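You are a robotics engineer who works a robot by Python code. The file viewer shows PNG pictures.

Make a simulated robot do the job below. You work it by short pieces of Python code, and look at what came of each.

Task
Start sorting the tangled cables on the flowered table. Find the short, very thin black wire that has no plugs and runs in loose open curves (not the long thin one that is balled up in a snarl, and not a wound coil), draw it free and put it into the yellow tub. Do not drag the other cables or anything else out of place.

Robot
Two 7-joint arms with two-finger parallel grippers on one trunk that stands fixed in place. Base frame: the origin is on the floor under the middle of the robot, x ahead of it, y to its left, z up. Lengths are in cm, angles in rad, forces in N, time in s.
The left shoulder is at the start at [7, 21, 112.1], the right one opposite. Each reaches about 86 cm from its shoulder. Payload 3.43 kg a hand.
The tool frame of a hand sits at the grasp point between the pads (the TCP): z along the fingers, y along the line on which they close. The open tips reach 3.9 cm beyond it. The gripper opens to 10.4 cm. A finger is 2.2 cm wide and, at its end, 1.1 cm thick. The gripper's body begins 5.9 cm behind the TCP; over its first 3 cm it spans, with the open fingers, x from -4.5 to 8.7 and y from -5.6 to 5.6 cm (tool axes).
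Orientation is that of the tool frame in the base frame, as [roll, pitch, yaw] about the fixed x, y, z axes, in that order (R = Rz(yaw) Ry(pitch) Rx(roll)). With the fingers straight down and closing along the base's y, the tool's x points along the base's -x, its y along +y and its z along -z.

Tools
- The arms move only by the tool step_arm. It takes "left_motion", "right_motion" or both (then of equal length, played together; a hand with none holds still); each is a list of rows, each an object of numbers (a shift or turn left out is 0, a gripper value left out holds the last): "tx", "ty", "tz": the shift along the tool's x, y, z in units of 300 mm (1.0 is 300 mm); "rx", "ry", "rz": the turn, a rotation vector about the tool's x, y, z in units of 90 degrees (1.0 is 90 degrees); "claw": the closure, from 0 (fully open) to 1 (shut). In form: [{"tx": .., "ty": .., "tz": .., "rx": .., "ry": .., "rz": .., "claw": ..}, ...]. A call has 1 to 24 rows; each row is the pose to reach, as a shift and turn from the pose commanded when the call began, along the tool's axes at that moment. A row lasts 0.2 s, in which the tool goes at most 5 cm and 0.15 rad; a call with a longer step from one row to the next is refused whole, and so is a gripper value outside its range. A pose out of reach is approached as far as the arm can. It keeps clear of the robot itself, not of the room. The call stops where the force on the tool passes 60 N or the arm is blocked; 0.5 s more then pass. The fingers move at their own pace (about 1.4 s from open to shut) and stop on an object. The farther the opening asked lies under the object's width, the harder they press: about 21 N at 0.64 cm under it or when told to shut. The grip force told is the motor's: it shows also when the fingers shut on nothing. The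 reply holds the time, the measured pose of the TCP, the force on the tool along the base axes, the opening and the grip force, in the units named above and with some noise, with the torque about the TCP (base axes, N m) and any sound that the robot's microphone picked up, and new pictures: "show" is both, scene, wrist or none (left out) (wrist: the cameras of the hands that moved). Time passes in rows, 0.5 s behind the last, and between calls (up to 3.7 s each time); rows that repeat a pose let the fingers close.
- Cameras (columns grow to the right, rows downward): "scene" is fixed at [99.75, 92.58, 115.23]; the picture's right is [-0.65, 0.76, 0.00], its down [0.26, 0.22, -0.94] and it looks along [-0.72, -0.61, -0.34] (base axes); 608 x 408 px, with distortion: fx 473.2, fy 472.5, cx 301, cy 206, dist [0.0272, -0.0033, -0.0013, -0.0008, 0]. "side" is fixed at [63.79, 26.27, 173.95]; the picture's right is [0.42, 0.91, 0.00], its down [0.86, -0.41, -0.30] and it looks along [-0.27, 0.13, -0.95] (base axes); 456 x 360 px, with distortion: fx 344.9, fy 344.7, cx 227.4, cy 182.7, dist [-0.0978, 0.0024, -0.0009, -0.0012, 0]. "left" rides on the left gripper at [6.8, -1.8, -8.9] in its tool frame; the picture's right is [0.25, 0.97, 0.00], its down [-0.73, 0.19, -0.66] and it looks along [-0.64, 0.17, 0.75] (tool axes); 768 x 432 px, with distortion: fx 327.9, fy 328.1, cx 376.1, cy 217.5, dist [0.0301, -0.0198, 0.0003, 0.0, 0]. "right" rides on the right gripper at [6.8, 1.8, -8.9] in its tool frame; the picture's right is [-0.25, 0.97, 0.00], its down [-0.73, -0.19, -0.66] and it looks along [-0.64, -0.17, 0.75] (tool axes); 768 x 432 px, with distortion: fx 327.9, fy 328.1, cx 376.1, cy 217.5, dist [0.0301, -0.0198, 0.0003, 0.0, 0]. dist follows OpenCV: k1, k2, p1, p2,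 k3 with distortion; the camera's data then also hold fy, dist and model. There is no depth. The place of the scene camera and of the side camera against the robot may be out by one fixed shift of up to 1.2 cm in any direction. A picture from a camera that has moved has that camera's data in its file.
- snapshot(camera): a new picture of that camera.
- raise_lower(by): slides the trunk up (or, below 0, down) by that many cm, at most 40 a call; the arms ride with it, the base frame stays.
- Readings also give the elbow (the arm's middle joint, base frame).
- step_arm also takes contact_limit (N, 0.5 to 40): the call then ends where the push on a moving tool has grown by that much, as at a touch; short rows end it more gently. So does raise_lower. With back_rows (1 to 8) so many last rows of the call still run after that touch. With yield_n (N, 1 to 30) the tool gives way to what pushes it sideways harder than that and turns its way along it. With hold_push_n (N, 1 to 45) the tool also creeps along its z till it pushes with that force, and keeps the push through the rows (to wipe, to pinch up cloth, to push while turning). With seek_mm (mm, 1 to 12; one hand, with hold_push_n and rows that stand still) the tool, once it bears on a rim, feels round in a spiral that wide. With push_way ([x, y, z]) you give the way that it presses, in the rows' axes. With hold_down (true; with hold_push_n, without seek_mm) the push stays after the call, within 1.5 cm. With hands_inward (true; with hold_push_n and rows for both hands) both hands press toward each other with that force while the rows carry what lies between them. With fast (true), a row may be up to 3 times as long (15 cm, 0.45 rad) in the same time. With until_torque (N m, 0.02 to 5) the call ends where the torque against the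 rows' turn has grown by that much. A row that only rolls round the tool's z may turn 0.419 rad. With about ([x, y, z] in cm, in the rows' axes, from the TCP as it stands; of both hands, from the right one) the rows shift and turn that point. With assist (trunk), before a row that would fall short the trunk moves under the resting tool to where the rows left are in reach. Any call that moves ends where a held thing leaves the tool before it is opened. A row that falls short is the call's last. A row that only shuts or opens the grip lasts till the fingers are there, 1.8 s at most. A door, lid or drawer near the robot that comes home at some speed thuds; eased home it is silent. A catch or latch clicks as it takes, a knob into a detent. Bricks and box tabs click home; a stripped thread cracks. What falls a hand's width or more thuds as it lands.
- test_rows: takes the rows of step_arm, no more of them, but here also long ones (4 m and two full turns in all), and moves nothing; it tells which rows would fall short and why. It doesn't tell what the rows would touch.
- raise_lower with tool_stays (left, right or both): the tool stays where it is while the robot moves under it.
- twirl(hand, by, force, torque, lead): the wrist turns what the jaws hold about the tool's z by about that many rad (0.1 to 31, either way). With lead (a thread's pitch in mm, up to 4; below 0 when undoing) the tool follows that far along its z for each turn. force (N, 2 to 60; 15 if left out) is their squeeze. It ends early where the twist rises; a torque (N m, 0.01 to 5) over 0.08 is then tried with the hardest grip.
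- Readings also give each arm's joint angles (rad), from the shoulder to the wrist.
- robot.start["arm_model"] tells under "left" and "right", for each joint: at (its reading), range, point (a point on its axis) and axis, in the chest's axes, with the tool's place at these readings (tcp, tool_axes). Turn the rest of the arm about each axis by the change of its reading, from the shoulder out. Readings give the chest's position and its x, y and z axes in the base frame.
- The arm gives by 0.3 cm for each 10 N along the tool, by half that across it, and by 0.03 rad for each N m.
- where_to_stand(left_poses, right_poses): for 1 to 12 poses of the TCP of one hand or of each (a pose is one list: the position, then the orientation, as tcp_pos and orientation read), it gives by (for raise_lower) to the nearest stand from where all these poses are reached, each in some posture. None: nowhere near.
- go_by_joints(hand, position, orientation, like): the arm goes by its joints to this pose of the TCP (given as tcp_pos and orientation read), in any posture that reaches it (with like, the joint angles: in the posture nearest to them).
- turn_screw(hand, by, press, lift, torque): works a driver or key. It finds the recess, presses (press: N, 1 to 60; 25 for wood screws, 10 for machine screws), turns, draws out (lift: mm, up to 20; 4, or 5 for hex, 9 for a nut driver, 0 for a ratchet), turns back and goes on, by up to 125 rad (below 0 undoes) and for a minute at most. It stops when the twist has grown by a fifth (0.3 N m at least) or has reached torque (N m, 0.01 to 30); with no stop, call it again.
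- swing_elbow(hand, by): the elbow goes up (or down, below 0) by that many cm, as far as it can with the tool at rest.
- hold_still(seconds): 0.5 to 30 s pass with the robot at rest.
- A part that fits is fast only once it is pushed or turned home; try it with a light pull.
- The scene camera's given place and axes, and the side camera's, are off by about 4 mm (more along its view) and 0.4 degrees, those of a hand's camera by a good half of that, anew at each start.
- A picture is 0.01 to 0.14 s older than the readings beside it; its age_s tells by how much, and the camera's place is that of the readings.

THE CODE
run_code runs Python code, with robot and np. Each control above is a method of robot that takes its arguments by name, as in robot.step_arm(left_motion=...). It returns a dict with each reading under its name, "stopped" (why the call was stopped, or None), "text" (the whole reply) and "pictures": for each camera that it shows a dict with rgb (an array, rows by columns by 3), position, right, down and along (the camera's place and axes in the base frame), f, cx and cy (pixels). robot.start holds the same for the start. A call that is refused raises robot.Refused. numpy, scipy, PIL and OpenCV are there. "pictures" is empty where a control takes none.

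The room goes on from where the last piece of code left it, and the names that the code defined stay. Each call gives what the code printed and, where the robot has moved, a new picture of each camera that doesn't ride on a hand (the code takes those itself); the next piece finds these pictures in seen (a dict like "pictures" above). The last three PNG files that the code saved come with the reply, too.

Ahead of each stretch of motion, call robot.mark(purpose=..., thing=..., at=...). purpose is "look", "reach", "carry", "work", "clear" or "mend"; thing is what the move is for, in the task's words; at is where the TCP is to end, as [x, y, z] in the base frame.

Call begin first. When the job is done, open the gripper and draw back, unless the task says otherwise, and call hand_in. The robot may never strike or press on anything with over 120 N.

Request:
begin()

```text
The code runs in /workdir/runs/start0.
time_s: 0.0
left_tcp_pos: [31.94, 48.32, 110.74]
left_orientation: [-3.142, -0.001, 3.14]
left_wrist_force: [-0.1, -0.3, -0.3]
left_ft_torque: [-0.02, 0.0, 0.0]
left_grip_width: 10.39
left_grip_force: 0.1
left_joint angles: [2.724, 0.012, 1.925, 1.963, 0.656, 0.904, 2.499]
left_elbow: [22.05, 24.3, 144.33]
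right_tcp_pos: [30.69, 3.6, 108.2]
right_orientation: [3.14, 0.0, -3.14]
right_wrist_force: [0.2, -0.6, 0.1]
right_ft_torque: [0.01, 0.0, 0.02]
right_grip_width: 10.4
right_grip_force: 0.0
right_joint angles: [2.37, 0.084, -1.508, 2.089, -1.208, 0.735, -2.539]
right_elbow: [31.45, -20.76, 137.68]
trunk travel left (down, up): [-61.5, 32.5]
chest position: [0.38, 0.2, 111.95]
chest axes: [[1.0, 0.0004, -0.0028], [-0.0004, 1.0, -0.0014], [0.0028, 0.0014, 1.0]]
at 0 s; pictures: scene, side
```

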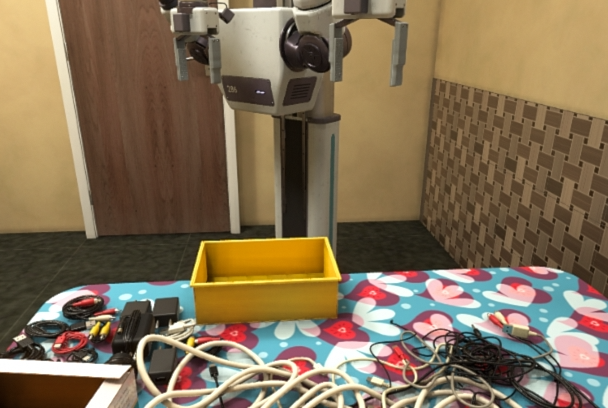

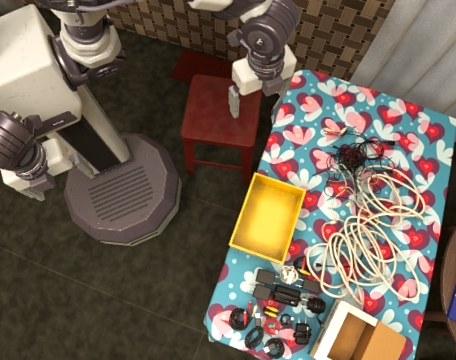

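```python
from PIL import Image
import cv2, os
print(robot.start.keys())
P={}
for c in ['scene','side','left','right']:
    r=robot.snapshot(camera=c)
    p=r['pictures'][c]; P[c]=p
    print(c,{k:v for k,v in p.items() if k!='rgb'})
    Image.fromarray(p['rgb']).save(f'{c}0.png')
def crop(p,box,s,name):
    im=Image.fromarray(p['rgb'] if isinstance(p,dict) else p).crop(box)
    im=im.resize((int(im.width*s),int(im.height*s)),Image.BICUBIC); im.save(name)
crop(P['side'],(280,100,456,320),5,'a.png')
crop(P['scene'],(300,280,608,408),4,'b.png')
print(robot.start['arm_model'])
```

```text
dict_keys(['stopped', 'text', 'time_s', 'left_tcp_pos', 'left_orientation', 'left_wrist_force', 'left_ft_torque', 'left_grip_width', 'left_grip_force', 'left_joint angles', 'left_elbow', 'right_tcp_pos', 'right_orientation', 'right_wrist_force', 'right_ft_torque', 'right_grip_width', 'right_grip_force', 'right_joint angles', 'right_elbow', 'trunk travel left (down, up)', 'chest position', 'chest axes', 'pictures', 'arm_model'])
scene {'position': array([ 99.75,  92.58, 115.23]), 'right': array([-0.6473,  0.7622,  0.    ]), 'down': array([ 0.2597,  0.2205, -0.9402]), 'along': array([-0.7166, -0.6086, -0.3407]), 'f': 473.2, 'cx': 301.0, 'cy': 206.0, 'fy': 472.5, 'dist': array([ 0.0272, -0.0033, -0.0013, -0.0008,  0.    ]), 'model': 'radial', 'age_s': 0.083}
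side {'position': array([ 63.79,  26.27, 173.95]), 'right': array([0.4249, 0.9052, 0.    ]), 'down': array([ 0.8645, -0.4058, -0.2965]), 'along': array([-0.2684,  0.126 , -0.955 ]), 'f': 344.9, 'cx': 227.4, 'cy': 182.7, 'fy': 344.7, 'dist': array([-0.0978,  0.0024, -0.0009, -0.0012,  0.    ]), 'model': 'radial', 'age_s': 0.099}
left {'position': array([ 25.12,  46.52, 119.63]), 'right': array([-0.2532,  0.9674, -0.001 ]), 'down': array([0.7301, 0.1918, 0.6559]), 'along': array([ 0.6348,  0.1653, -0.7548]), 'f': 327.9, 'cx': 376.1, 'cy': 217.5, 'fy': 328.1, 'dist': array([ 0.0301, -0.0198,  0.0003,  0.    ,  0.    ]), 'model': 'radial', 'age_s': 0.084}
right {'position': array([ 23.77,   5.45, 117.15]), 'right': array([2.509e-01, 9.680e-01, 7.000e-04]), 'down': array([ 0.7297, -0.1896,  0.657 ]), 'along': array([ 0.6361, -0.1643, -0.7539]), 'f': 327.9, 'cx': 376.1, 'cy': 217.5, 'fy': 328.1, 'dist': array([ 0.0301, -0.0198,  0.0003,  0.    ,  0.    ]), 'model': 'radial', 'age_s': 0.1}
{'left': {'at': [2.72411, 0.01204, 1.92527, 1.96367, 0.65659, 0.90338, 2.49931], 'range': [[-1.15192, 2.96706], [-0.40143, 2.56563], [-2.56563, 2.56563], [0.03491, 2.51327], [-1.46608, 1.46608], [-2.00713, 2.00713], [-3.00197, 3.00197]], 'point': [[6.68, 13.73, 0.06], [6.68, 20.79, 0.07], [10.98, 20.91, 9.82], [21.94, 24.02, 32.12], [26.44, 44.38, 23.63], [31.23, 47.96, 18.97], [31.25, 47.97, 13.47]], 'axis': [[0.0, -1.0, -0.0014], [-0.9153, -0.0006, 0.4029], [-0.4028, -0.0108, -0.9152], [-0.8601, 0.3465, 0.3745], [-0.492, -0.3691, -0.7885], [-0.5989, 0.8008, -0.0012], [-0.0048, -0.0021, 1.0]], 'slides': [False, False, False, False, False, False, False], 'tcp': [31.32, 48.0, -0.98], 'tool_axes': [[-1.0, 0.0001, -0.0048], [0.0001, 1.0, 0.0021], [0.0048, 0.0021, -1.0]]}, 'right': {'at': [2.36998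, 0.08308, -1.50727, 2.08864, -1.20707, 0.73426, -2.53963], 'range': [[-1.15192, 2.96706], [-0.40143, 2.56563], [-2.56563, 2.56563], [0.03491, 2.51327], [-1.46608, 1.46608], [-2.00713, 2.00713], [-3.00197, 3.00197]], 'point': [[6.68, -14.04, 0.02], [6.68, -21.11, 0.01], [14.07, -22.0, 7.64], [31.33, -21.08, 25.76], [25.75, 0.4, 21.93], [29.95, 3.29, 16.34], [29.98, 3.31, 10.84]], 'axis': [[0.0, -1.0, -0.0014], [0.7188, 0.001, -0.6953], [0.6929, -0.084, 0.7162], [-0.721, -0.0642, 0.69], [0.6079, 0.4193, 0.6743], [-0.5673, 0.8235, -0.0006], [0.0051, 0.0028, -1.0]], 'slides': [False, False, False, False, False, False, False], 'tcp': [30.05, 3.35, -3.61], 'tool_axes': [[-1.0, -0.0014, -0.0051], [-0.0014, 1.0, 0.0028], [0.0051, 0.0028, -1.0]]}}
at 0 s; pictures: right0.png, a.png, b.png
```

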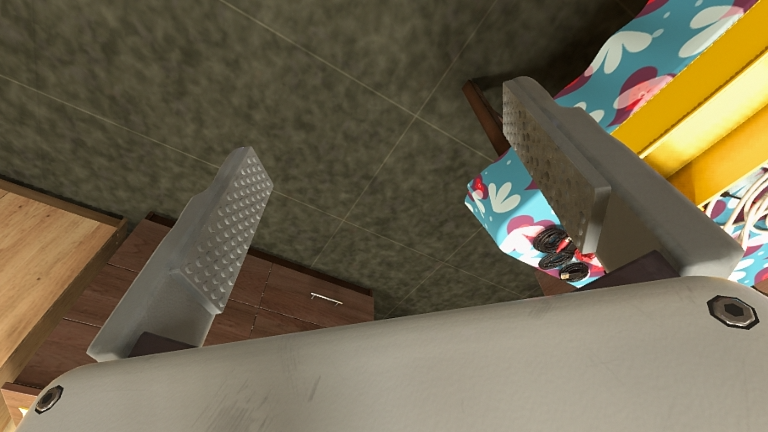

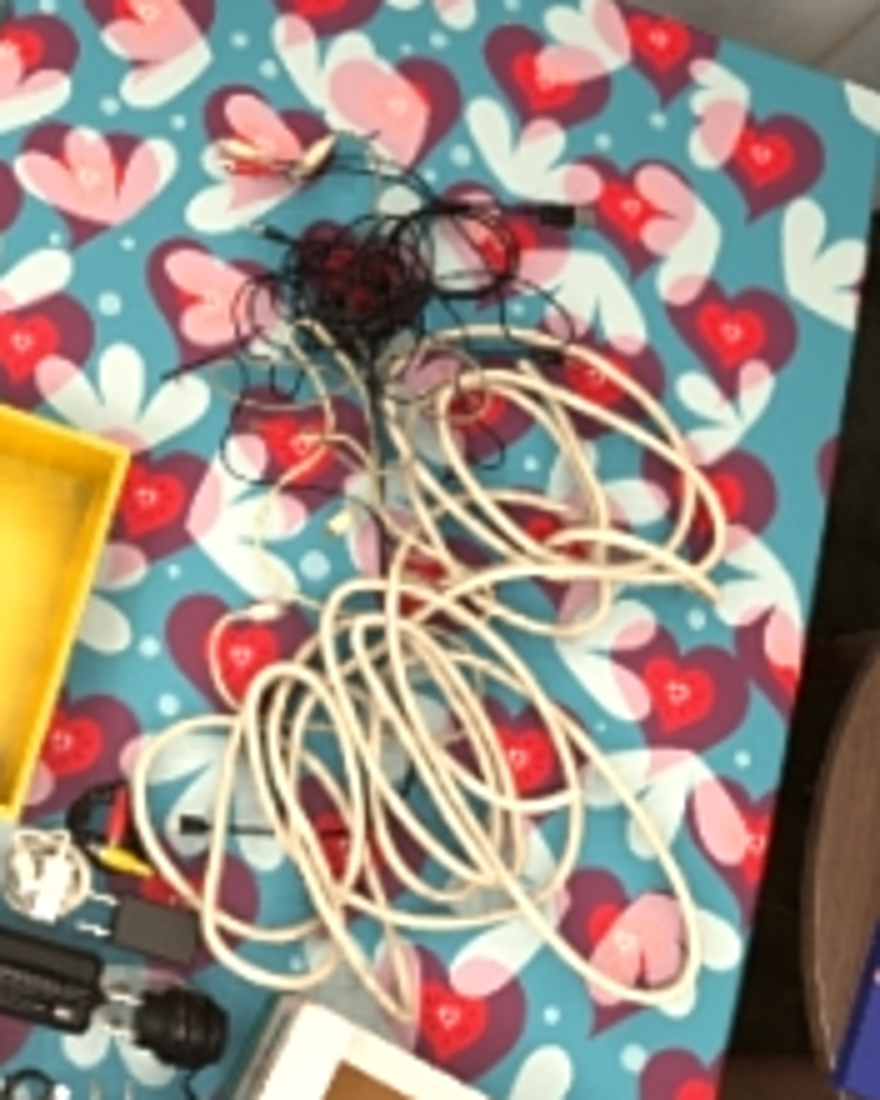

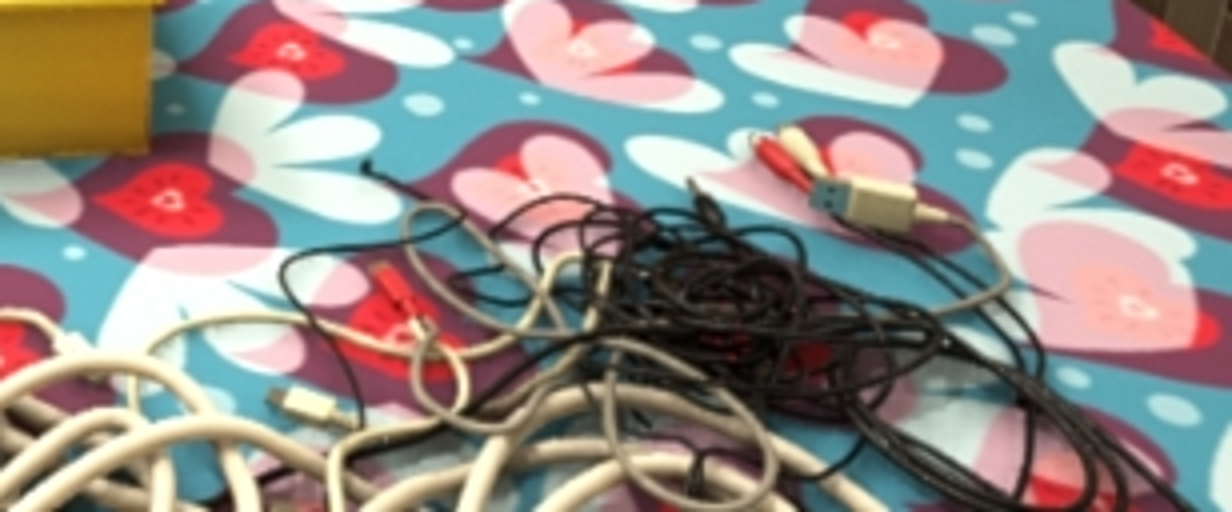

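View /workdir/runs/start0/left0.png

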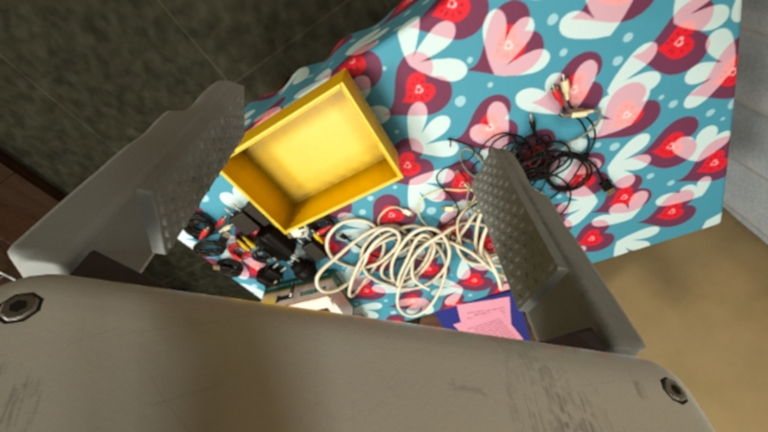

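```python
def K(p): return np.array([[p['f'],0,p['cx']],[0,p.get('fy',p['f']),p['cy']],[0,0,1]])
def Rm(p): return np.array([p['right'],p['down'],p['along']]).T
def ray(p,uv):
    n=cv2.undistortPoints(np.array([[uv]],float),K(p),np.array(p['dist'],float))[0,0]
    d=Rm(p)@np.array([n[0],n[1],1]); return np.array(p['position'],float),d/np.linalg.norm(d)
def onz(p,uv,z):
    o,d=ray(p,uv); return o+d*(z-o[2])/d[2]
def proj(p,X):
    X=np.atleast_2d(np.array(X,float)); Xc=(X-p['position'])@Rm(p)
    return cv2.projectPoints(Xc,np.zeros(3),np.zeros(3),K(p),np.array(p['dist'],float))[0][:,0]
def tri(obs):
    A=np.zeros((3,3));b=np.zeros(3)
    for p,uv in obs:
        o,d=ray(p,uv);M=np.eye(3)-np.outer(d,d);A+=M;b+=M@o
    X=np.linalg.solve(A,b)
    return X.round(2),[ (proj(p,X)[0]-uv).round(1) for p,uv in obs]
np.set_printoptions(suppress=True,precision=3)
S,D,L=P['scene'],P['side'],P['left']
print('tub',tri([(S,(340,279)),(D,(305,190)),(L,(402,177))]))
print('tub',tri([(S,(327,238)),(D,(254,173)),(L,(345,69))]))
print('tub',tri([(S,(191,285)),(D,(284,265)),(L,(287,233))]))
print('tub',tri([(S,(202,241)),(D,(230,244))]))
print('heart',tri([(S,(342,330)),(D,(309.5,199.5)),(L,(408,166))]))
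print('pink',tri([(S,(445.5,292)),(D,(285,146)),]) if False else '')
print('wire end',tri([(S,(391.5,321.5)),(D,(313,175.5)),(L,(449,139))]))
crop(L,(400,60,640,260),5,'a.png')
# average multiple frames for lower noise
def avg(c,n=8):
    ims=[]
    for i in range(n):
        p=robot.snapshot(camera=c)['pictures'][c]; ims.append(p['rgb'].astype(float))
    p=dict(p); p['rgb']=np.mean(ims,0).round().astype(np.uint8); return p
S=avg('scene');D=avg('side')
crop(D,(305,125,405,215),11,'b.png')
crop(S,(350,300,550,408),7,'c.png')
```

```text
tub (array([49.04, 56.9 , 81.49]), [array([-0.7, -0.4]), array([-1. ,  0.7]), array([3. , 0.6])])
tub (array([37.8 , 46.26, 80.96]), [array([0.9, 1.2]), array([-1.9, -0.8]), array([0.8, 5.3])])
tub (array([64.46, 42.06, 81.46]), [array([0. , 1.2]), array([-1.4, -0.5]), array([0.9, 2. ])])
tub (array([53.87, 31.65, 81.92]), [array([ 1.4, -0.3]), array([-0.1,  0.9])])
heart (array([51.1 , 58.98, 74.67]), [array([-0.7, -0.2]), array([-1. ,  0.6]), array([2.6, 0.6])])
pink 
wire end (array([44.96, 63.5 , 74.91]), [array([-1.3,  0.1]), array([-1.2,  0.5]), array([3.7, 0.9])])
at 0 s; pictures: a.png, b.png, c.png
```

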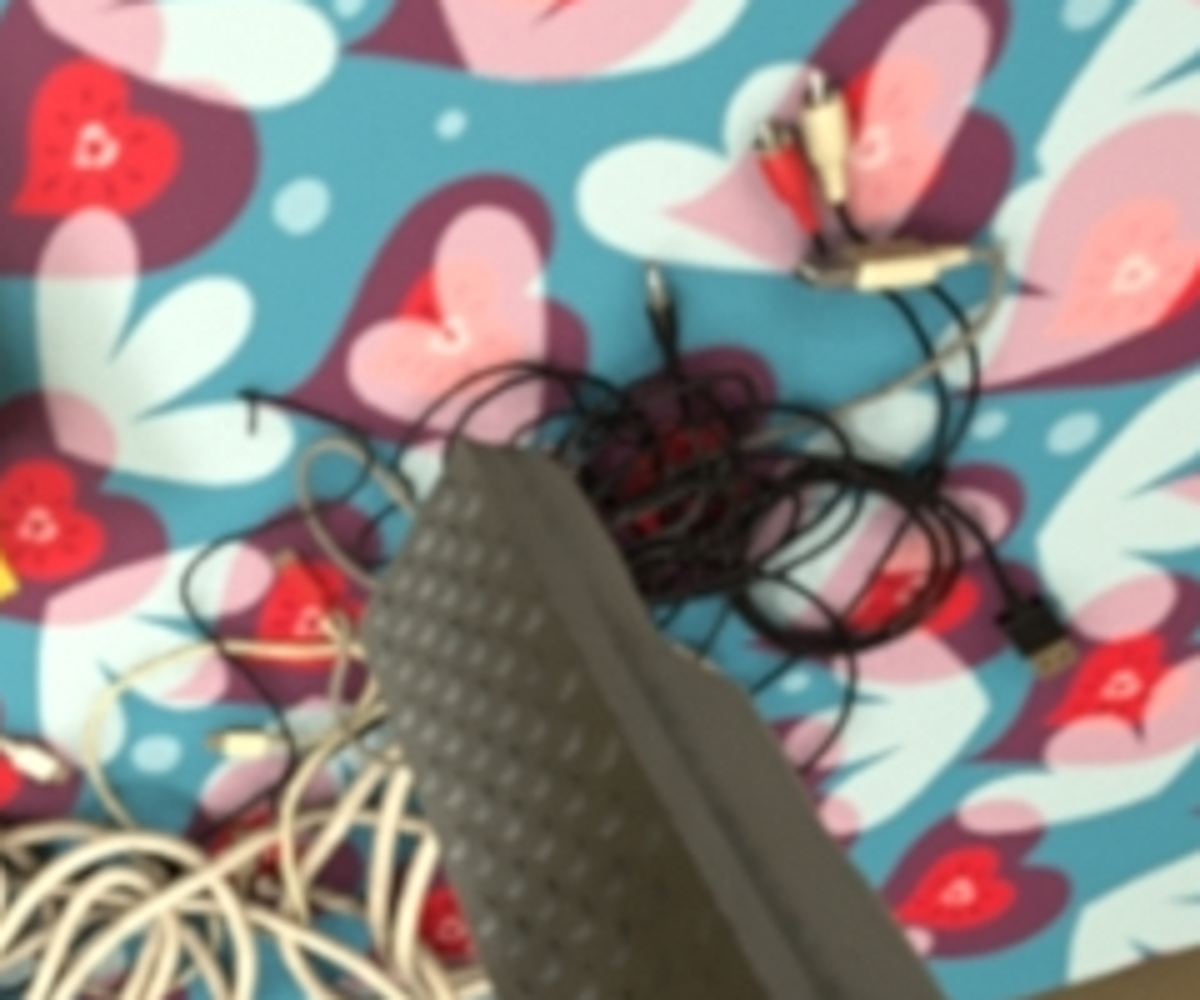

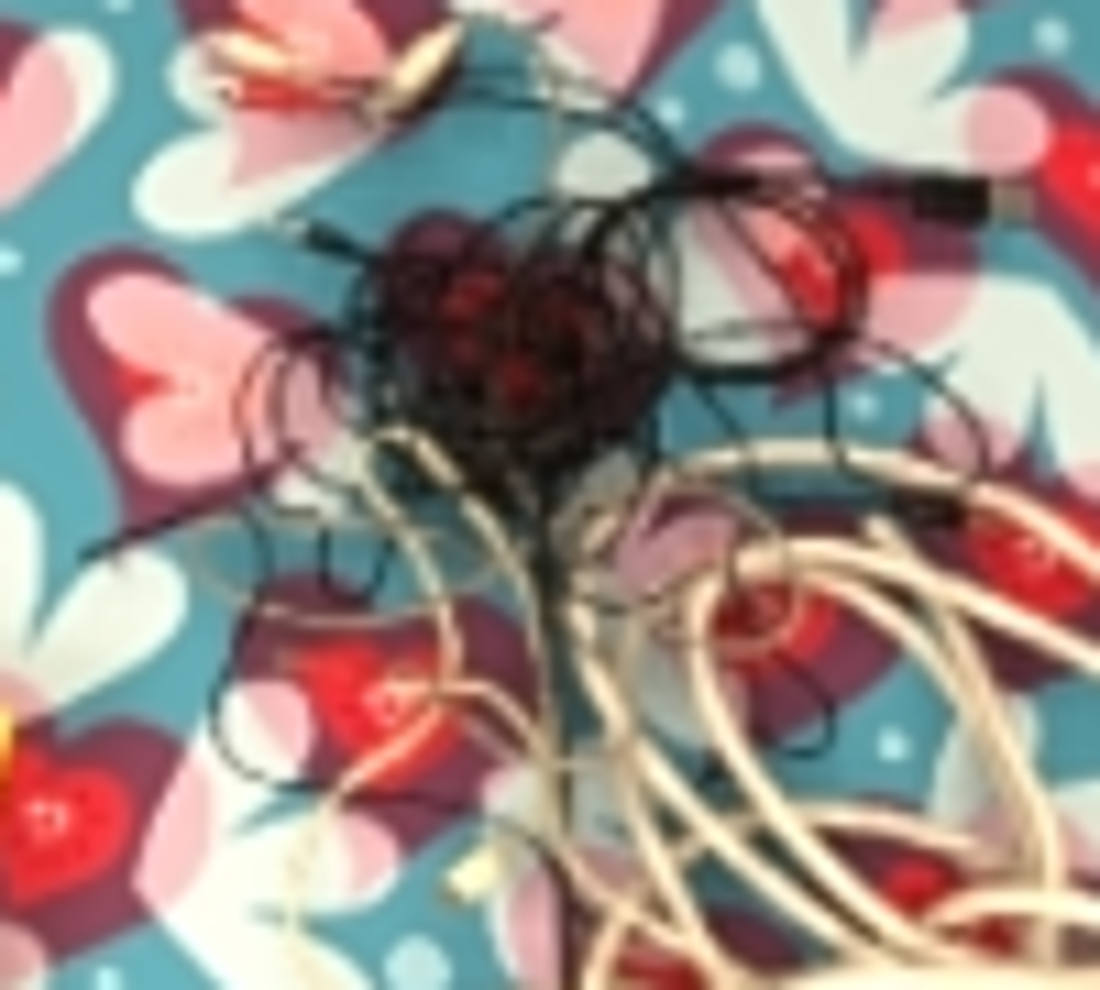

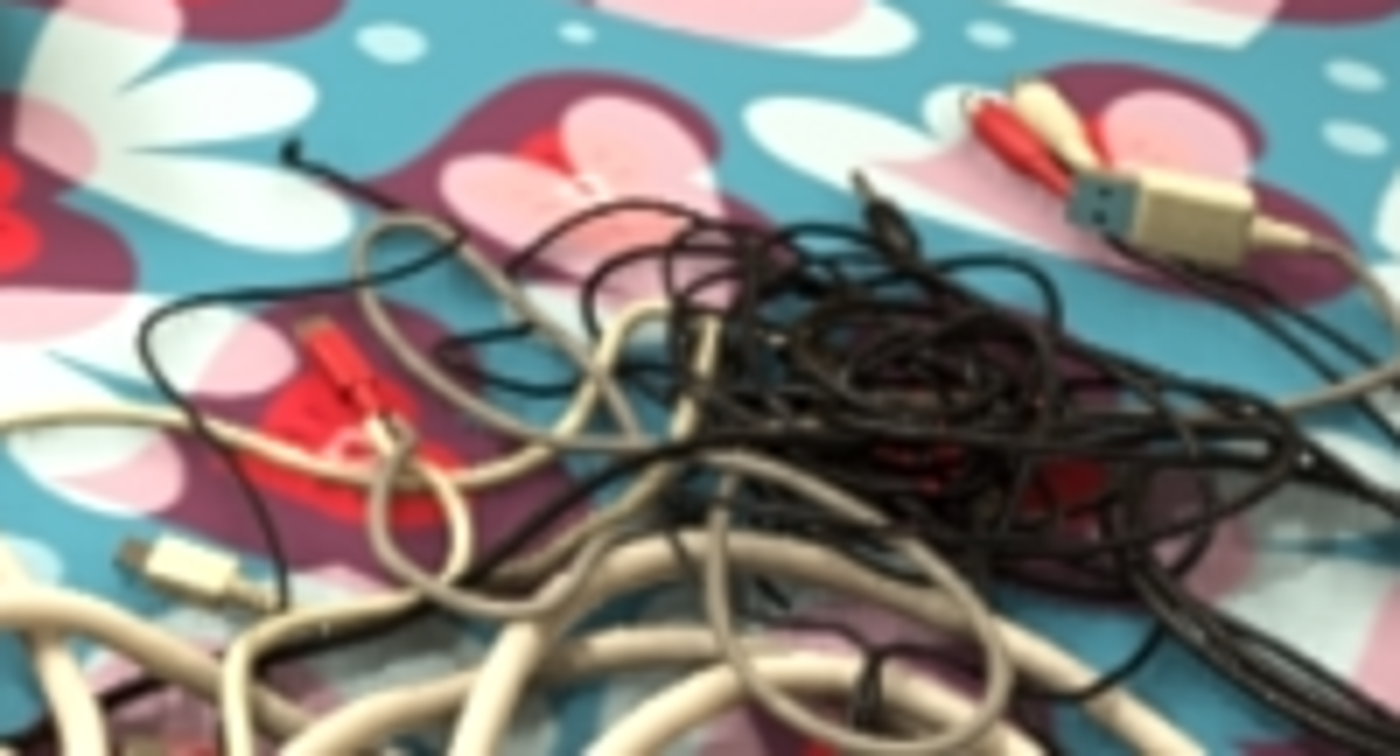

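```python
def ortho(p,x0,x1,y0,y1,z,s=30,name=None,grid=True):
    # image: right = +y, down = +x
    xs=np.arange(x0,x1,1/s);ys=np.arange(y0,y1,1/s)
    X,Y=np.meshgrid(xs,ys,indexing='ij')
    pts=np.stack([X,Y,np.full_like(X,z)],-1).reshape(-1,3)
    Xc=(pts-p['position'])@Rm(p)
    a=Xc[:,0]/Xc[:,2];b=Xc[:,1]/Xc[:,2];r2=a*a+b*b;k1,k2,p1,p2,k3=p['dist']
    f=1+k1*r2+k2*r2*r2
    u=(a*f+2*p1*a*b+p2*(r2+2*a*a))*p['f']+p['cx'];v=(b*f+p1*(r2+2*b*b)+2*p2*a*b)*p['fy']+p['cy']
    u[(Xc[:,2]<=0)|(r2>2.5)]=-10
    im=cv2.remap(p['rgb'],u.reshape(X.shape).astype(np.float32),v.reshape(X.shape).astype(np.float32),cv2.INTER_CUBIC)
    if grid:
        st=5 if (x1-x0)>22 else 2
        for x in range(int(np.ceil(x0/st))*st,int(x1)+1,st):
            cv2.putText(im,f'x{x}',(2,int((x-x0)*s)+4),0,0.5,(0,0,255),2)
            for y in range(int(np.ceil(y0/st))*st,int(y1)+1,st):
                cv2.drawMarker(im,(int((y-y0)*s),int((x-x0)*s)),(0,0,255),cv2.MARKER_CROSS,7,1)
        for y in range(int(np.ceil(y0/st))*st,int(y1)+1,st):
            cv2.putText(im,f'y{y}',(int((y-y0)*s)-12,14),0,0.5,(0,0,255),2)
    if name: Image.fromarray(im).save(name)
    return im
L=avg('left')
ortho(D,35,80,50,95,74.6,24,'a.png');ortho(L,35,80,50,95,74.6,24,'b.png');ortho(S,35,80,50,95,74.6,24,'c.png')
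```

```text
at 0 s; pictures: a.png, b.png, c.png
```

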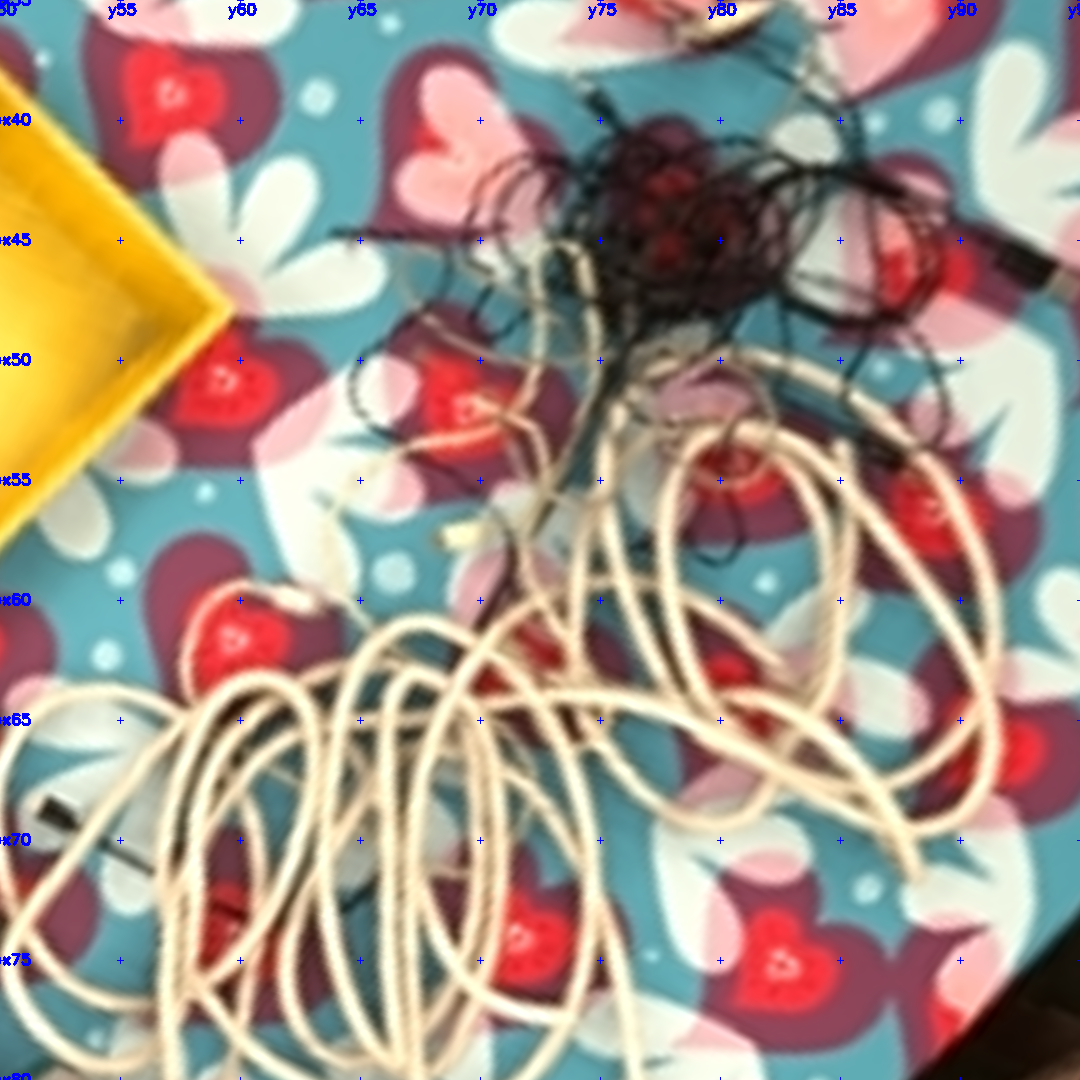

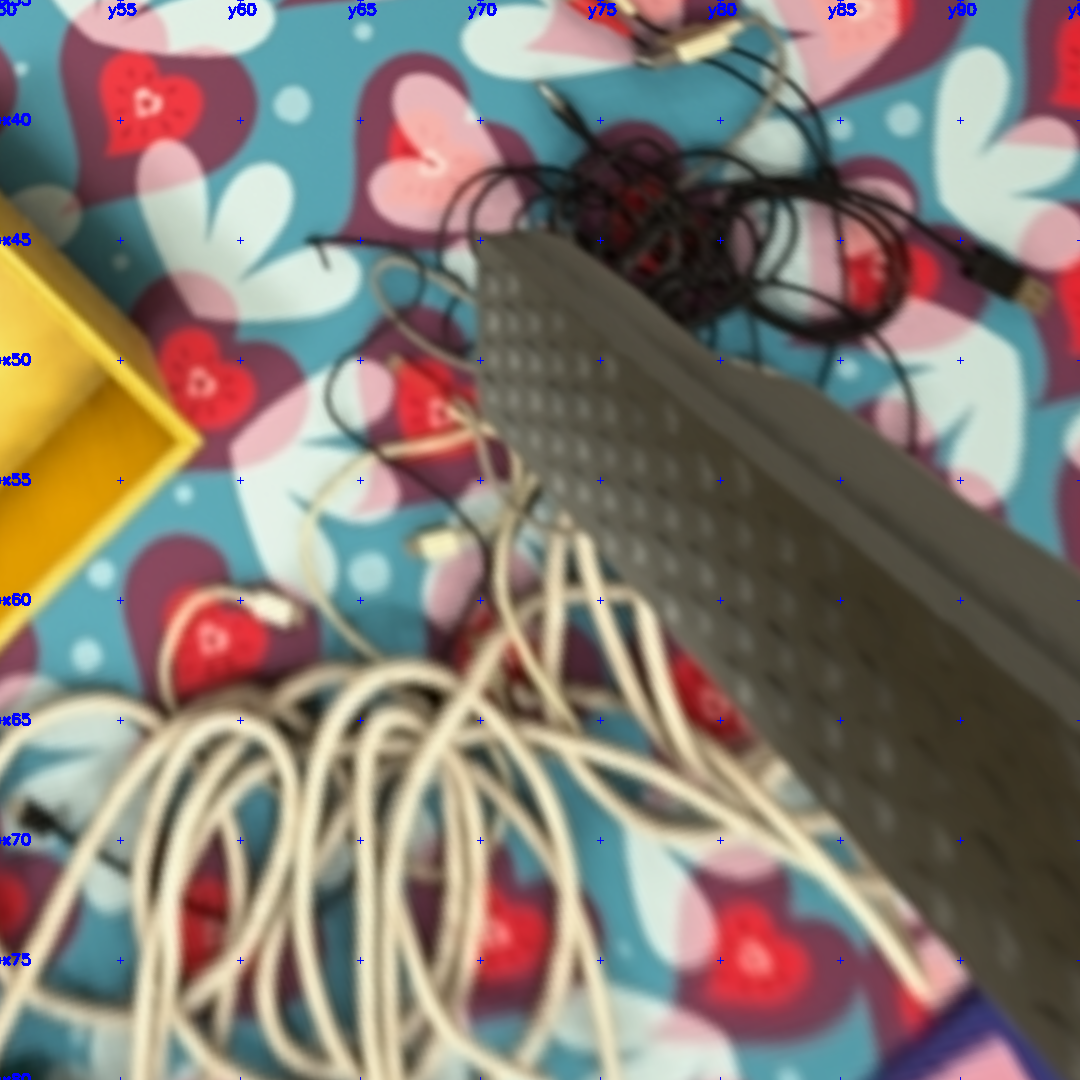

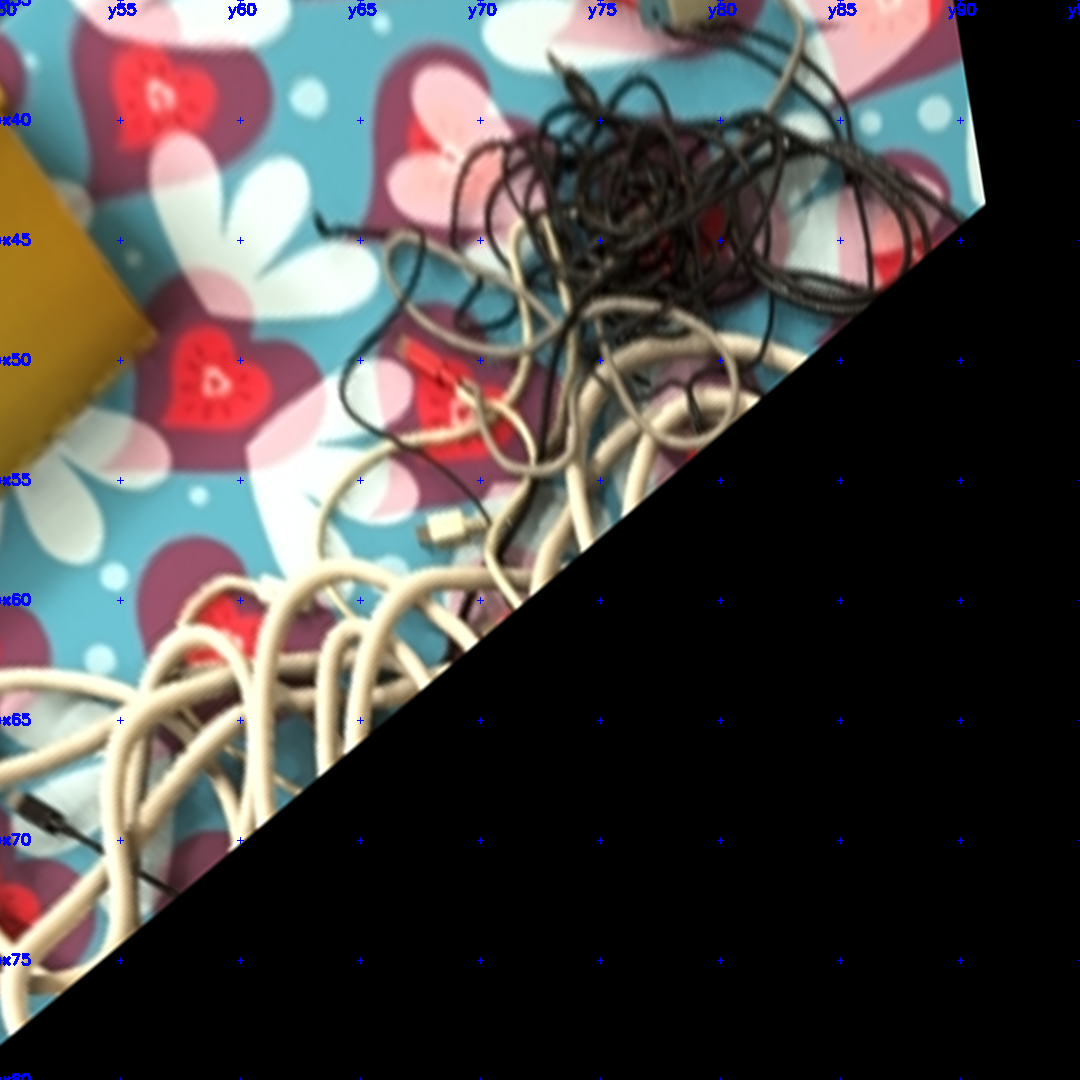

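```python
from scipy.spatial.transform import Rotation as Ro, Slerp
def Rof(o): return Ro.from_euler('xyz',o)
R0=Rof([np.pi,0,np.pi])
cmd={'p':np.array(robot.start['left_tcp_pos'],float),'R':Rof(robot.start['left_orientation'])}
def rows_of(poses,base=None):
    b=base or cmd; out=[]
    for q in poses:
        p,R=q[0],q[1]
        t=b['R'].inv().apply(np.array(p)-b['p'])/30; r=(b['R'].inv()*R).as_rotvec()/(np.pi/2)
        d=dict(tx=t[0],ty=t[1],tz=t[2],rx=r[0],ry=r[1],rz=r[2]); d={k:float(v) for k,v in d.items()}
        if len(q)>2 and q[2] is not None: d['claw']=float(q[2])
        out.append(d)
    return out
for pts in [[[46,64.5,91]],[[46,64.5,91],[51.5,64,78.5]],[[46,64.5,91],[45,64,78.5]]]:
    print(robot.test_rows(left_motion=rows_of([(p,R0) for p in pts]))['text'])
print(robot.where_to_stand(left_poses=[[46,64.5,91,np.pi,0,np.pi],[51.5,64,78.5,np.pi,0,np.pi],[51,60,105,np.pi,0,np.pi],[51,44,105,np.pi,0,np.pi],[51,44,84,np.pi,0,np.pi]])['text'])
```

```text
every row is in reach
left hand would fall short: row 2 (row 2: joint 3, 7 at its end (1 is at the shoulder); short by 2.4 cm and 0.0 rad; another posture of the arm reaches the last pose; with assist the robot looks for a place from which the rows are in reach)
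every row is in reach
by: None
at 0 s; pictures: scene, side
```

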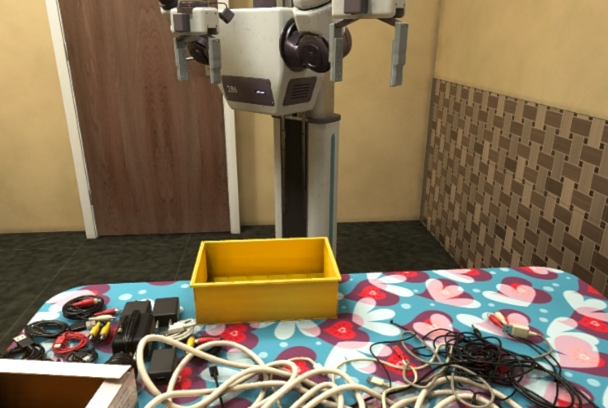

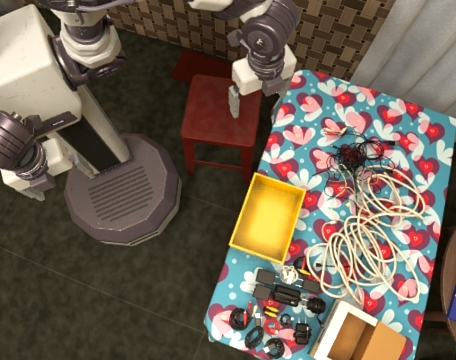

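```python
def Rt(yaw=0,lean=0,ldir=None):
    # yaw (deg) of the hand about base z; lean (deg): finger tips lean outward along heading ldir (default: hand's forward)
    if ldir is None: ldir=yaw
    a=np.radians(ldir); ax=np.array([np.sin(a),-np.cos(a),0])
    return Ro.from_rotvec(ax*np.radians(lean))*Ro.from_euler('z',yaw,degrees=True)*R0
print(Rt(0,15).apply([0,0,1]))
for yaw in [-30,-15,0,15,30,45,70,90]:
    for lean in [0,10,20]:
        R=Rt(yaw,lean)
        t=robot.test_rows(left_motion=rows_of([([47,63,90],R),([51.5,64,78.3],R),([50,58,95],R),([51,46,105],R),([51,44,86],R)]))['text']
        print(yaw,lean,t[:230])
```

```text
[ 0.259  0.    -0.966]
-30 0 left hand would fall short: row 2 (row 2: joint 3 at its end (1 is at the shoulder); short by 2.1 cm and 0.0 rad; another posture of the arm reaches the last pose; with assist the robot looks for a place from which the rows are in
-30 10 left hand would fall short: row 2 (row 2: joint 3 at its end (1 is at the shoulder); short by 1.2 cm and 0.0 rad; another posture of the arm reaches the last pose; with assist the robot looks for a place from which the rows are in
-30 20 left hand would fall short: row 2 (row 2: joint 3 at its end (1 is at the shoulder); short by 2.3 cm and 0.0 rad; another posture of the arm reaches the last pose; with assist the robot looks for a place from which the rows are in
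-15 0 left hand would fall short: row 2 (row 2: joint 3 at its end (1 is at the shoulder); short by 2.1 cm and 0.0 rad; another posture of the arm reaches the last pose; with assist the robot looks for a place from which the rows are in
-15 10 every row is in reach
-15 20 every row is in reach
0 0 left hand would fall short: row 2 (row 2: joint 3, 7 at its end (1 is at the shoulder); short by 2.3 cm and 0.0 rad; another posture of the arm reaches the last pose; with assist the robot looks for a place from which the rows are
0 10 every row is in reach
0 20 every row is in reach
15 0 left hand would fall short: row 2, 3, 4, 5 (row 2: joint 3, 7 at its end (1 is at the shoulder); short by 5.8 cm and 0.0 rad; another posture of the arm reaches the last pose; with assist the robot looks for a place from which the
15 10 left hand would fall short: row 2, 5 (row 2: joint 3, 7 at its end (1 is at the shoulder); short by 1.7 cm and 0.0 rad; another posture of the arm reaches the last pose; with assist the robot looks for a place from which the rows 
15 20 every row is in reach
30 0 left hand would fall short: row 2, 3, 4, 5 (row 2: joint 3, 7 at its end (1 is at the shoulder); short by 12.0 cm and 0.0 rad; another posture of the arm reaches the last pose; with assist the robot looks for a place from which th
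30 10 left hand would fall short: row 2, 3, 4, 5 (row 2: joint 3, 7 at its end (1 is at the shoulder); short by 8.4 cm and 0.0 rad; another posture of the arm reaches the last pose; with assist the robot looks for a place from which the
30 20 left hand would fall short: row 2, 3, 4, 5 (row 2: joint 3, 7 at its end (1 is at the shoulder); short by 5.3 cm and 0.0 rad; another posture of the arm reaches the last pose; with assist the robot looks for a place from which the
45 0 left hand would fall short: row 1, 2, 3, 4, 5 (row 1: joint 3, 7 at its end (1 is at the shoulder); short by 4.4 cm and 0.122 rad; another posture of the arm reaches the last pose; with assist the robot looks for a place from whic
45 10 left hand would fall short: row 1, 2, 3, 4, 5 (row 1: joint 3, 7 at its end (1 is at the shoulder); short by 3.4 cm and 0.087 rad; another posture of the arm reaches the last pose; with assist the robot looks for a place from whic
45 20 left hand would fall short: row 1, 2, 3, 4, 5 (row 1: joint 3, 7 at its end (1 is at the shoulder); short by 2.5 cm and 0.07 rad; another posture of the arm reaches the last pose; with assist the robot looks for a place from which
70 0 left hand would fall short: row 1, 2, 3, 4, 5 (row 1: joint 3, 7 at its end (1 is at the shoulder); short by 10.8 cm and 0.436 rad; another posture of the arm reaches the last pose; with assist the robot looks for a place from whi
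70 10 left hand would fall short: row 1, 2, 3, 4, 5 (row 1: joint 3, 7 at its end (1 is at the shoulder); short by 10.8 cm and 0.471 rad; another posture of the arm reaches the last pose; with assist the robot looks for a place from whi
70 20 left hand would fall short: row 1, 2, 3, 4, 5 (row 1: joint 3, 7 at its end (1 is at the shoulder); short by 11.0 cm and 0.471 rad; another posture of the arm reaches the last pose; with assist the robot looks for a place from whi
90 0 left hand would fall short: row 1, 2, 3, 4, 5 (row 1: joint 3, 7 at its end (1 is at the shoulder); short by 14.3 cm and 0.768 rad; another posture of the arm reaches the last pose; with assist the robot looks for a place from whi
90 10 left hand would fall short: row 1, 2, 3, 4, 5 (row 1: joint 3, 7 at its end (1 is at the shoulder); short by 14.7 cm and 0.785 rad; another posture of the arm reaches the last pose; with assist the robot looks for a place from whi
90 20 left hand would fall short: row 1, 2, 3, 4, 5 (row 1: joint 3, 7 at its end (1 is at the shoulder); short by 14.9 cm and 0.82 rad; another posture of the arm reaches the last pose; with assist the robot looks for a place from whic
at 0 s; pictures: scene, side
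```

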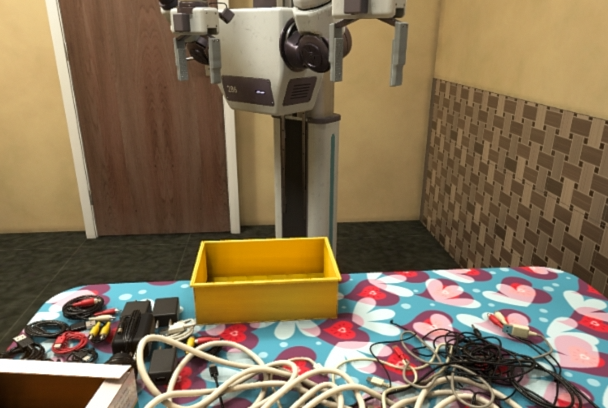

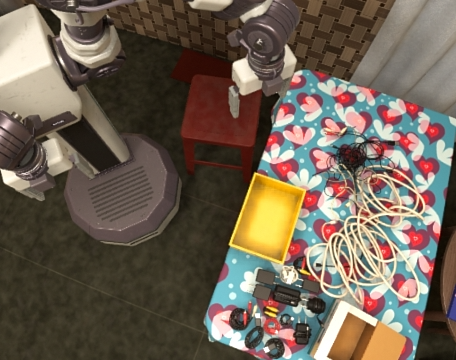

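```python
for d in [8,14,20]:
  for yaw in [-45,-30,-15,0,15]:
    for lean in [0,6]:
        R=Rt(yaw,lean); dz=np.array([0,0,d])
        t=robot.test_rows(left_motion=rows_of([(np.array(p)+dz,R) for p in [[47,63,90],[51.5,64,78.0],[50,58,95],[51,46,105],[51,44,86]]]))['text']
        print(d,yaw,lean,t[:130])
```

```text
8 -45 0 every row is in reach
8 -45 6 left hand would fall short: row 2 (row 2: joint 3 at its end (1 is at the shoulder); short by 1.0 cm and 0.0 rad; another posture 
8 -30 0 every row is in reach
8 -30 6 every row is in reach
8 -15 0 every row is in reach
8 -15 6 every row is in reach
8 0 0 every row is in reach
8 0 6 every row is in reach
8 15 0 left hand would fall short: row 2, 4, 5 (row 2: joint 3, 7 at its end (1 is at the shoulder); short by 2.3 cm and 0.0 rad; another
8 15 6 left hand would fall short: row 4, 5 (row 4: joint 3, 7 at its end (1 is at the shoulder); short by 1.1 cm and 0.0 rad; another po
14 -45 0 every row is in reach
14 -45 6 every row is in reach
14 -30 0 every row is in reach
14 -30 6 every row is in reach
14 -15 0 every row is in reach
14 -15 6 every row is in reach
14 0 0 every row is in reach
14 0 6 every row is in reach
14 15 0 left hand would fall short: row 4, 5 (row 4: joint 3, 7 at its end (1 is at the shoulder); short by 4.7 cm and 0.0 rad; another po
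14 15 6 left hand would fall short: row 4, 5 (row 4: joint 3, 7 at its end (1 is at the shoulder); short by 2.7 cm and 0.0 rad; another po
20 -45 0 left hand would fall short: row 4 (row 4: joint 3 at its end (1 is at the shoulder); short by 5.9 cm and 0.0 rad; another posture 
20 -45 6 left hand would fall short: row 4 (row 4: joint 3 at its end (1 is at the shoulder); short by 7.9 cm and 0.0 rad; another posture 
20 -30 0 left hand would fall short: row 4 (row 4: joint 3 at its end (1 is at the shoulder); short by 5.8 cm and 0.0 rad; another posture 
20 -30 6 left hand would fall short: row 4 (row 4: joint 3 at its end (1 is at the shoulder); short by 5.0 cm and 0.0 rad; another posture 
20 -15 0 left hand would fall short: row 4 (row 4: joint 3 at its end (1 is at the shoulder); short by 5.8 cm and 0.0 rad; another posture 
20 -15 6 left hand would fall short: row 4 (row 4: joint 3, 7 at its end (1 is at the shoulder); short by 2.0 cm and 0.0 rad; another postu
20 0 0 left hand would fall short: row 4, 5 (row 4: joint 3, 7 at its end (1 is at the shoulder); short by 5.5 cm and 0.0 rad; another po
20 0 6 left hand would fall short: row 4 (row 4: joint 3, 7 at its end (1 is at the shoulder); short by 2.1 cm and 0.0 rad; another postu
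20 15 0 left hand would fall short: row 4, 5 (row 4: joint 3, 7 at its end (1 is at the shoulder); short by 7.9 cm and 0.0 rad; another po
20 15 6 left hand would fall short: row 4, 5 (row 4: joint 3, 7 at its end (1 is at the shoulder); short by 5.0 cm and 0.0 rad; another po
at 0 s; pictures: scene, side
```

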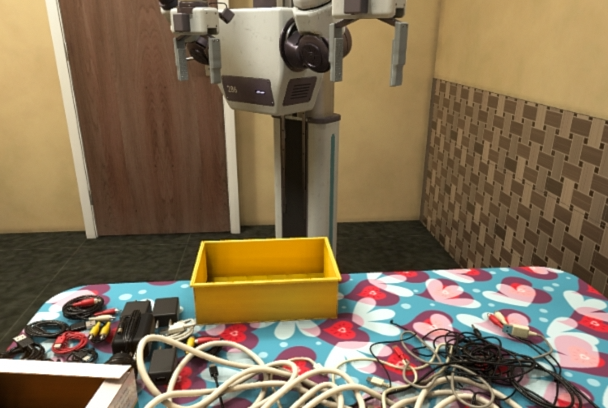

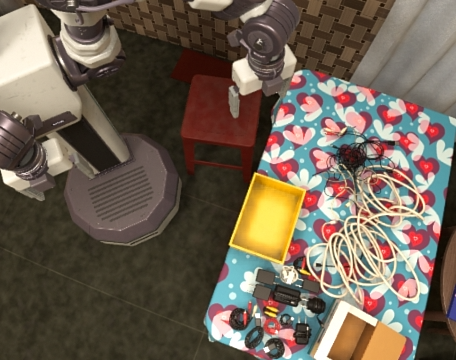

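```python
def brief(r):
    print({k:r[k] for k in ['stopped','time_s','left_tcp_pos','left_orientation','left_wrist_force','left_ft_torque','left_grip_width','left_grip_force','left_joint angles','chest position'] if k in r})
    for l in r['text'].splitlines():
        if 'sound' in l.lower() or 'short' in l.lower() or 'heard' in l.lower(): print(l)
cmd['claw']=0.0
def path(wps,R=None,claw=None,n=None,v=2.5,ease=True):
    from scipy.interpolate import PchipInterpolator
    pts=np.array([cmd['p']]+[np.array(w,float) for w in wps])
    s=np.r_[0,np.cumsum(np.linalg.norm(np.diff(pts,axis=0),axis=1)+1e-6)]
    f=PchipInterpolator(s/s[-1],pts)
    R=R if R is not None else cmd['R']
    ang=(cmd['R'].inv()*R).magnitude()
    n=n or int(min(24,max(2,np.ceil(s[-1]/v),np.ceil(ang/0.09))))
    t=np.arange(1,n+1)/n
    if ease: t=0.4*t+0.6*(3*t*t-2*t**3)
    sl=Slerp([0,1],Ro.concatenate([cmd['R'],R]))
    return [(f(u),sl(min(u,1)),None if claw is None else cmd['claw']+(claw-cmd['claw'])*min(u,1)) for u in t]
def go(wps,R=None,claw=None,n=None,v=2.5,ease=True,**kw):
    ps=path(wps,R,claw,n,v,ease)
    r=robot.step_arm(left_motion=rows_of(ps),**kw)
    if r['stopped']:
        cmd['p']=np.array(r['left_tcp_pos'],float);cmd['R']=Rof(r['left_orientation'])
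    else:
        cmd['p']=np.array(ps[-1][0]);cmd['R']=ps[-1][1]
    if claw is not None: cmd['claw']=claw
    brief(r); return r
robot.mark(purpose='reach',thing='short thin black wire',at=[46,64,89.5])
r=robot.raise_lower(by=-12); brief(r)
cmd['p']=np.array(r['left_tcp_pos'],float)
L1=avg('left',4)
r=go([[46,64,89.5]],R=Rt(0,0),v=2.5)
L2=avg('left',6)
crop(L1,(380,100,768,400),3.5,'a.png')
crop(L2,(0,0,768,432),2,'b.png')
crop(L2,(230,20,560,320),4,'c.png')
```

```text
{'stopped': None, 'time_s': 2.0, 'left_tcp_pos': [31.87, 48.28, 98.79], 'left_orientation': [-3.14, -0.001, 3.14], 'left_wrist_force': [-0.4, 0.4, 0.1], 'left_ft_torque': [0.03, -0.01, 0.01], 'left_grip_width': 10.39, 'left_grip_force': 0.1, 'left_joint angles': [2.724, 0.012, 1.925, 1.962, 0.656, 0.906, 2.499], 'chest position': [0.27, 0.17, 99.88]}
{'stopped': None, 'time_s': 5.3, 'left_tcp_pos': [45.98, 63.92, 89.49], 'left_orientation': [-3.14, -0.001, 3.14], 'left_wrist_force': [0.1, -1.1, -0.3], 'left_ft_torque': [0.02, 0.06, 0.02], 'left_grip_width': 10.39, 'left_grip_force': 0.0, 'left_joint angles': [2.372, 0.583, 2.302, 1.073, 0.588, 1.093, 2.721], 'chest position': [0.32, 0.23, 100.08]}
at 5 s; pictures: scene, side, a.png, b.png, c.png
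```

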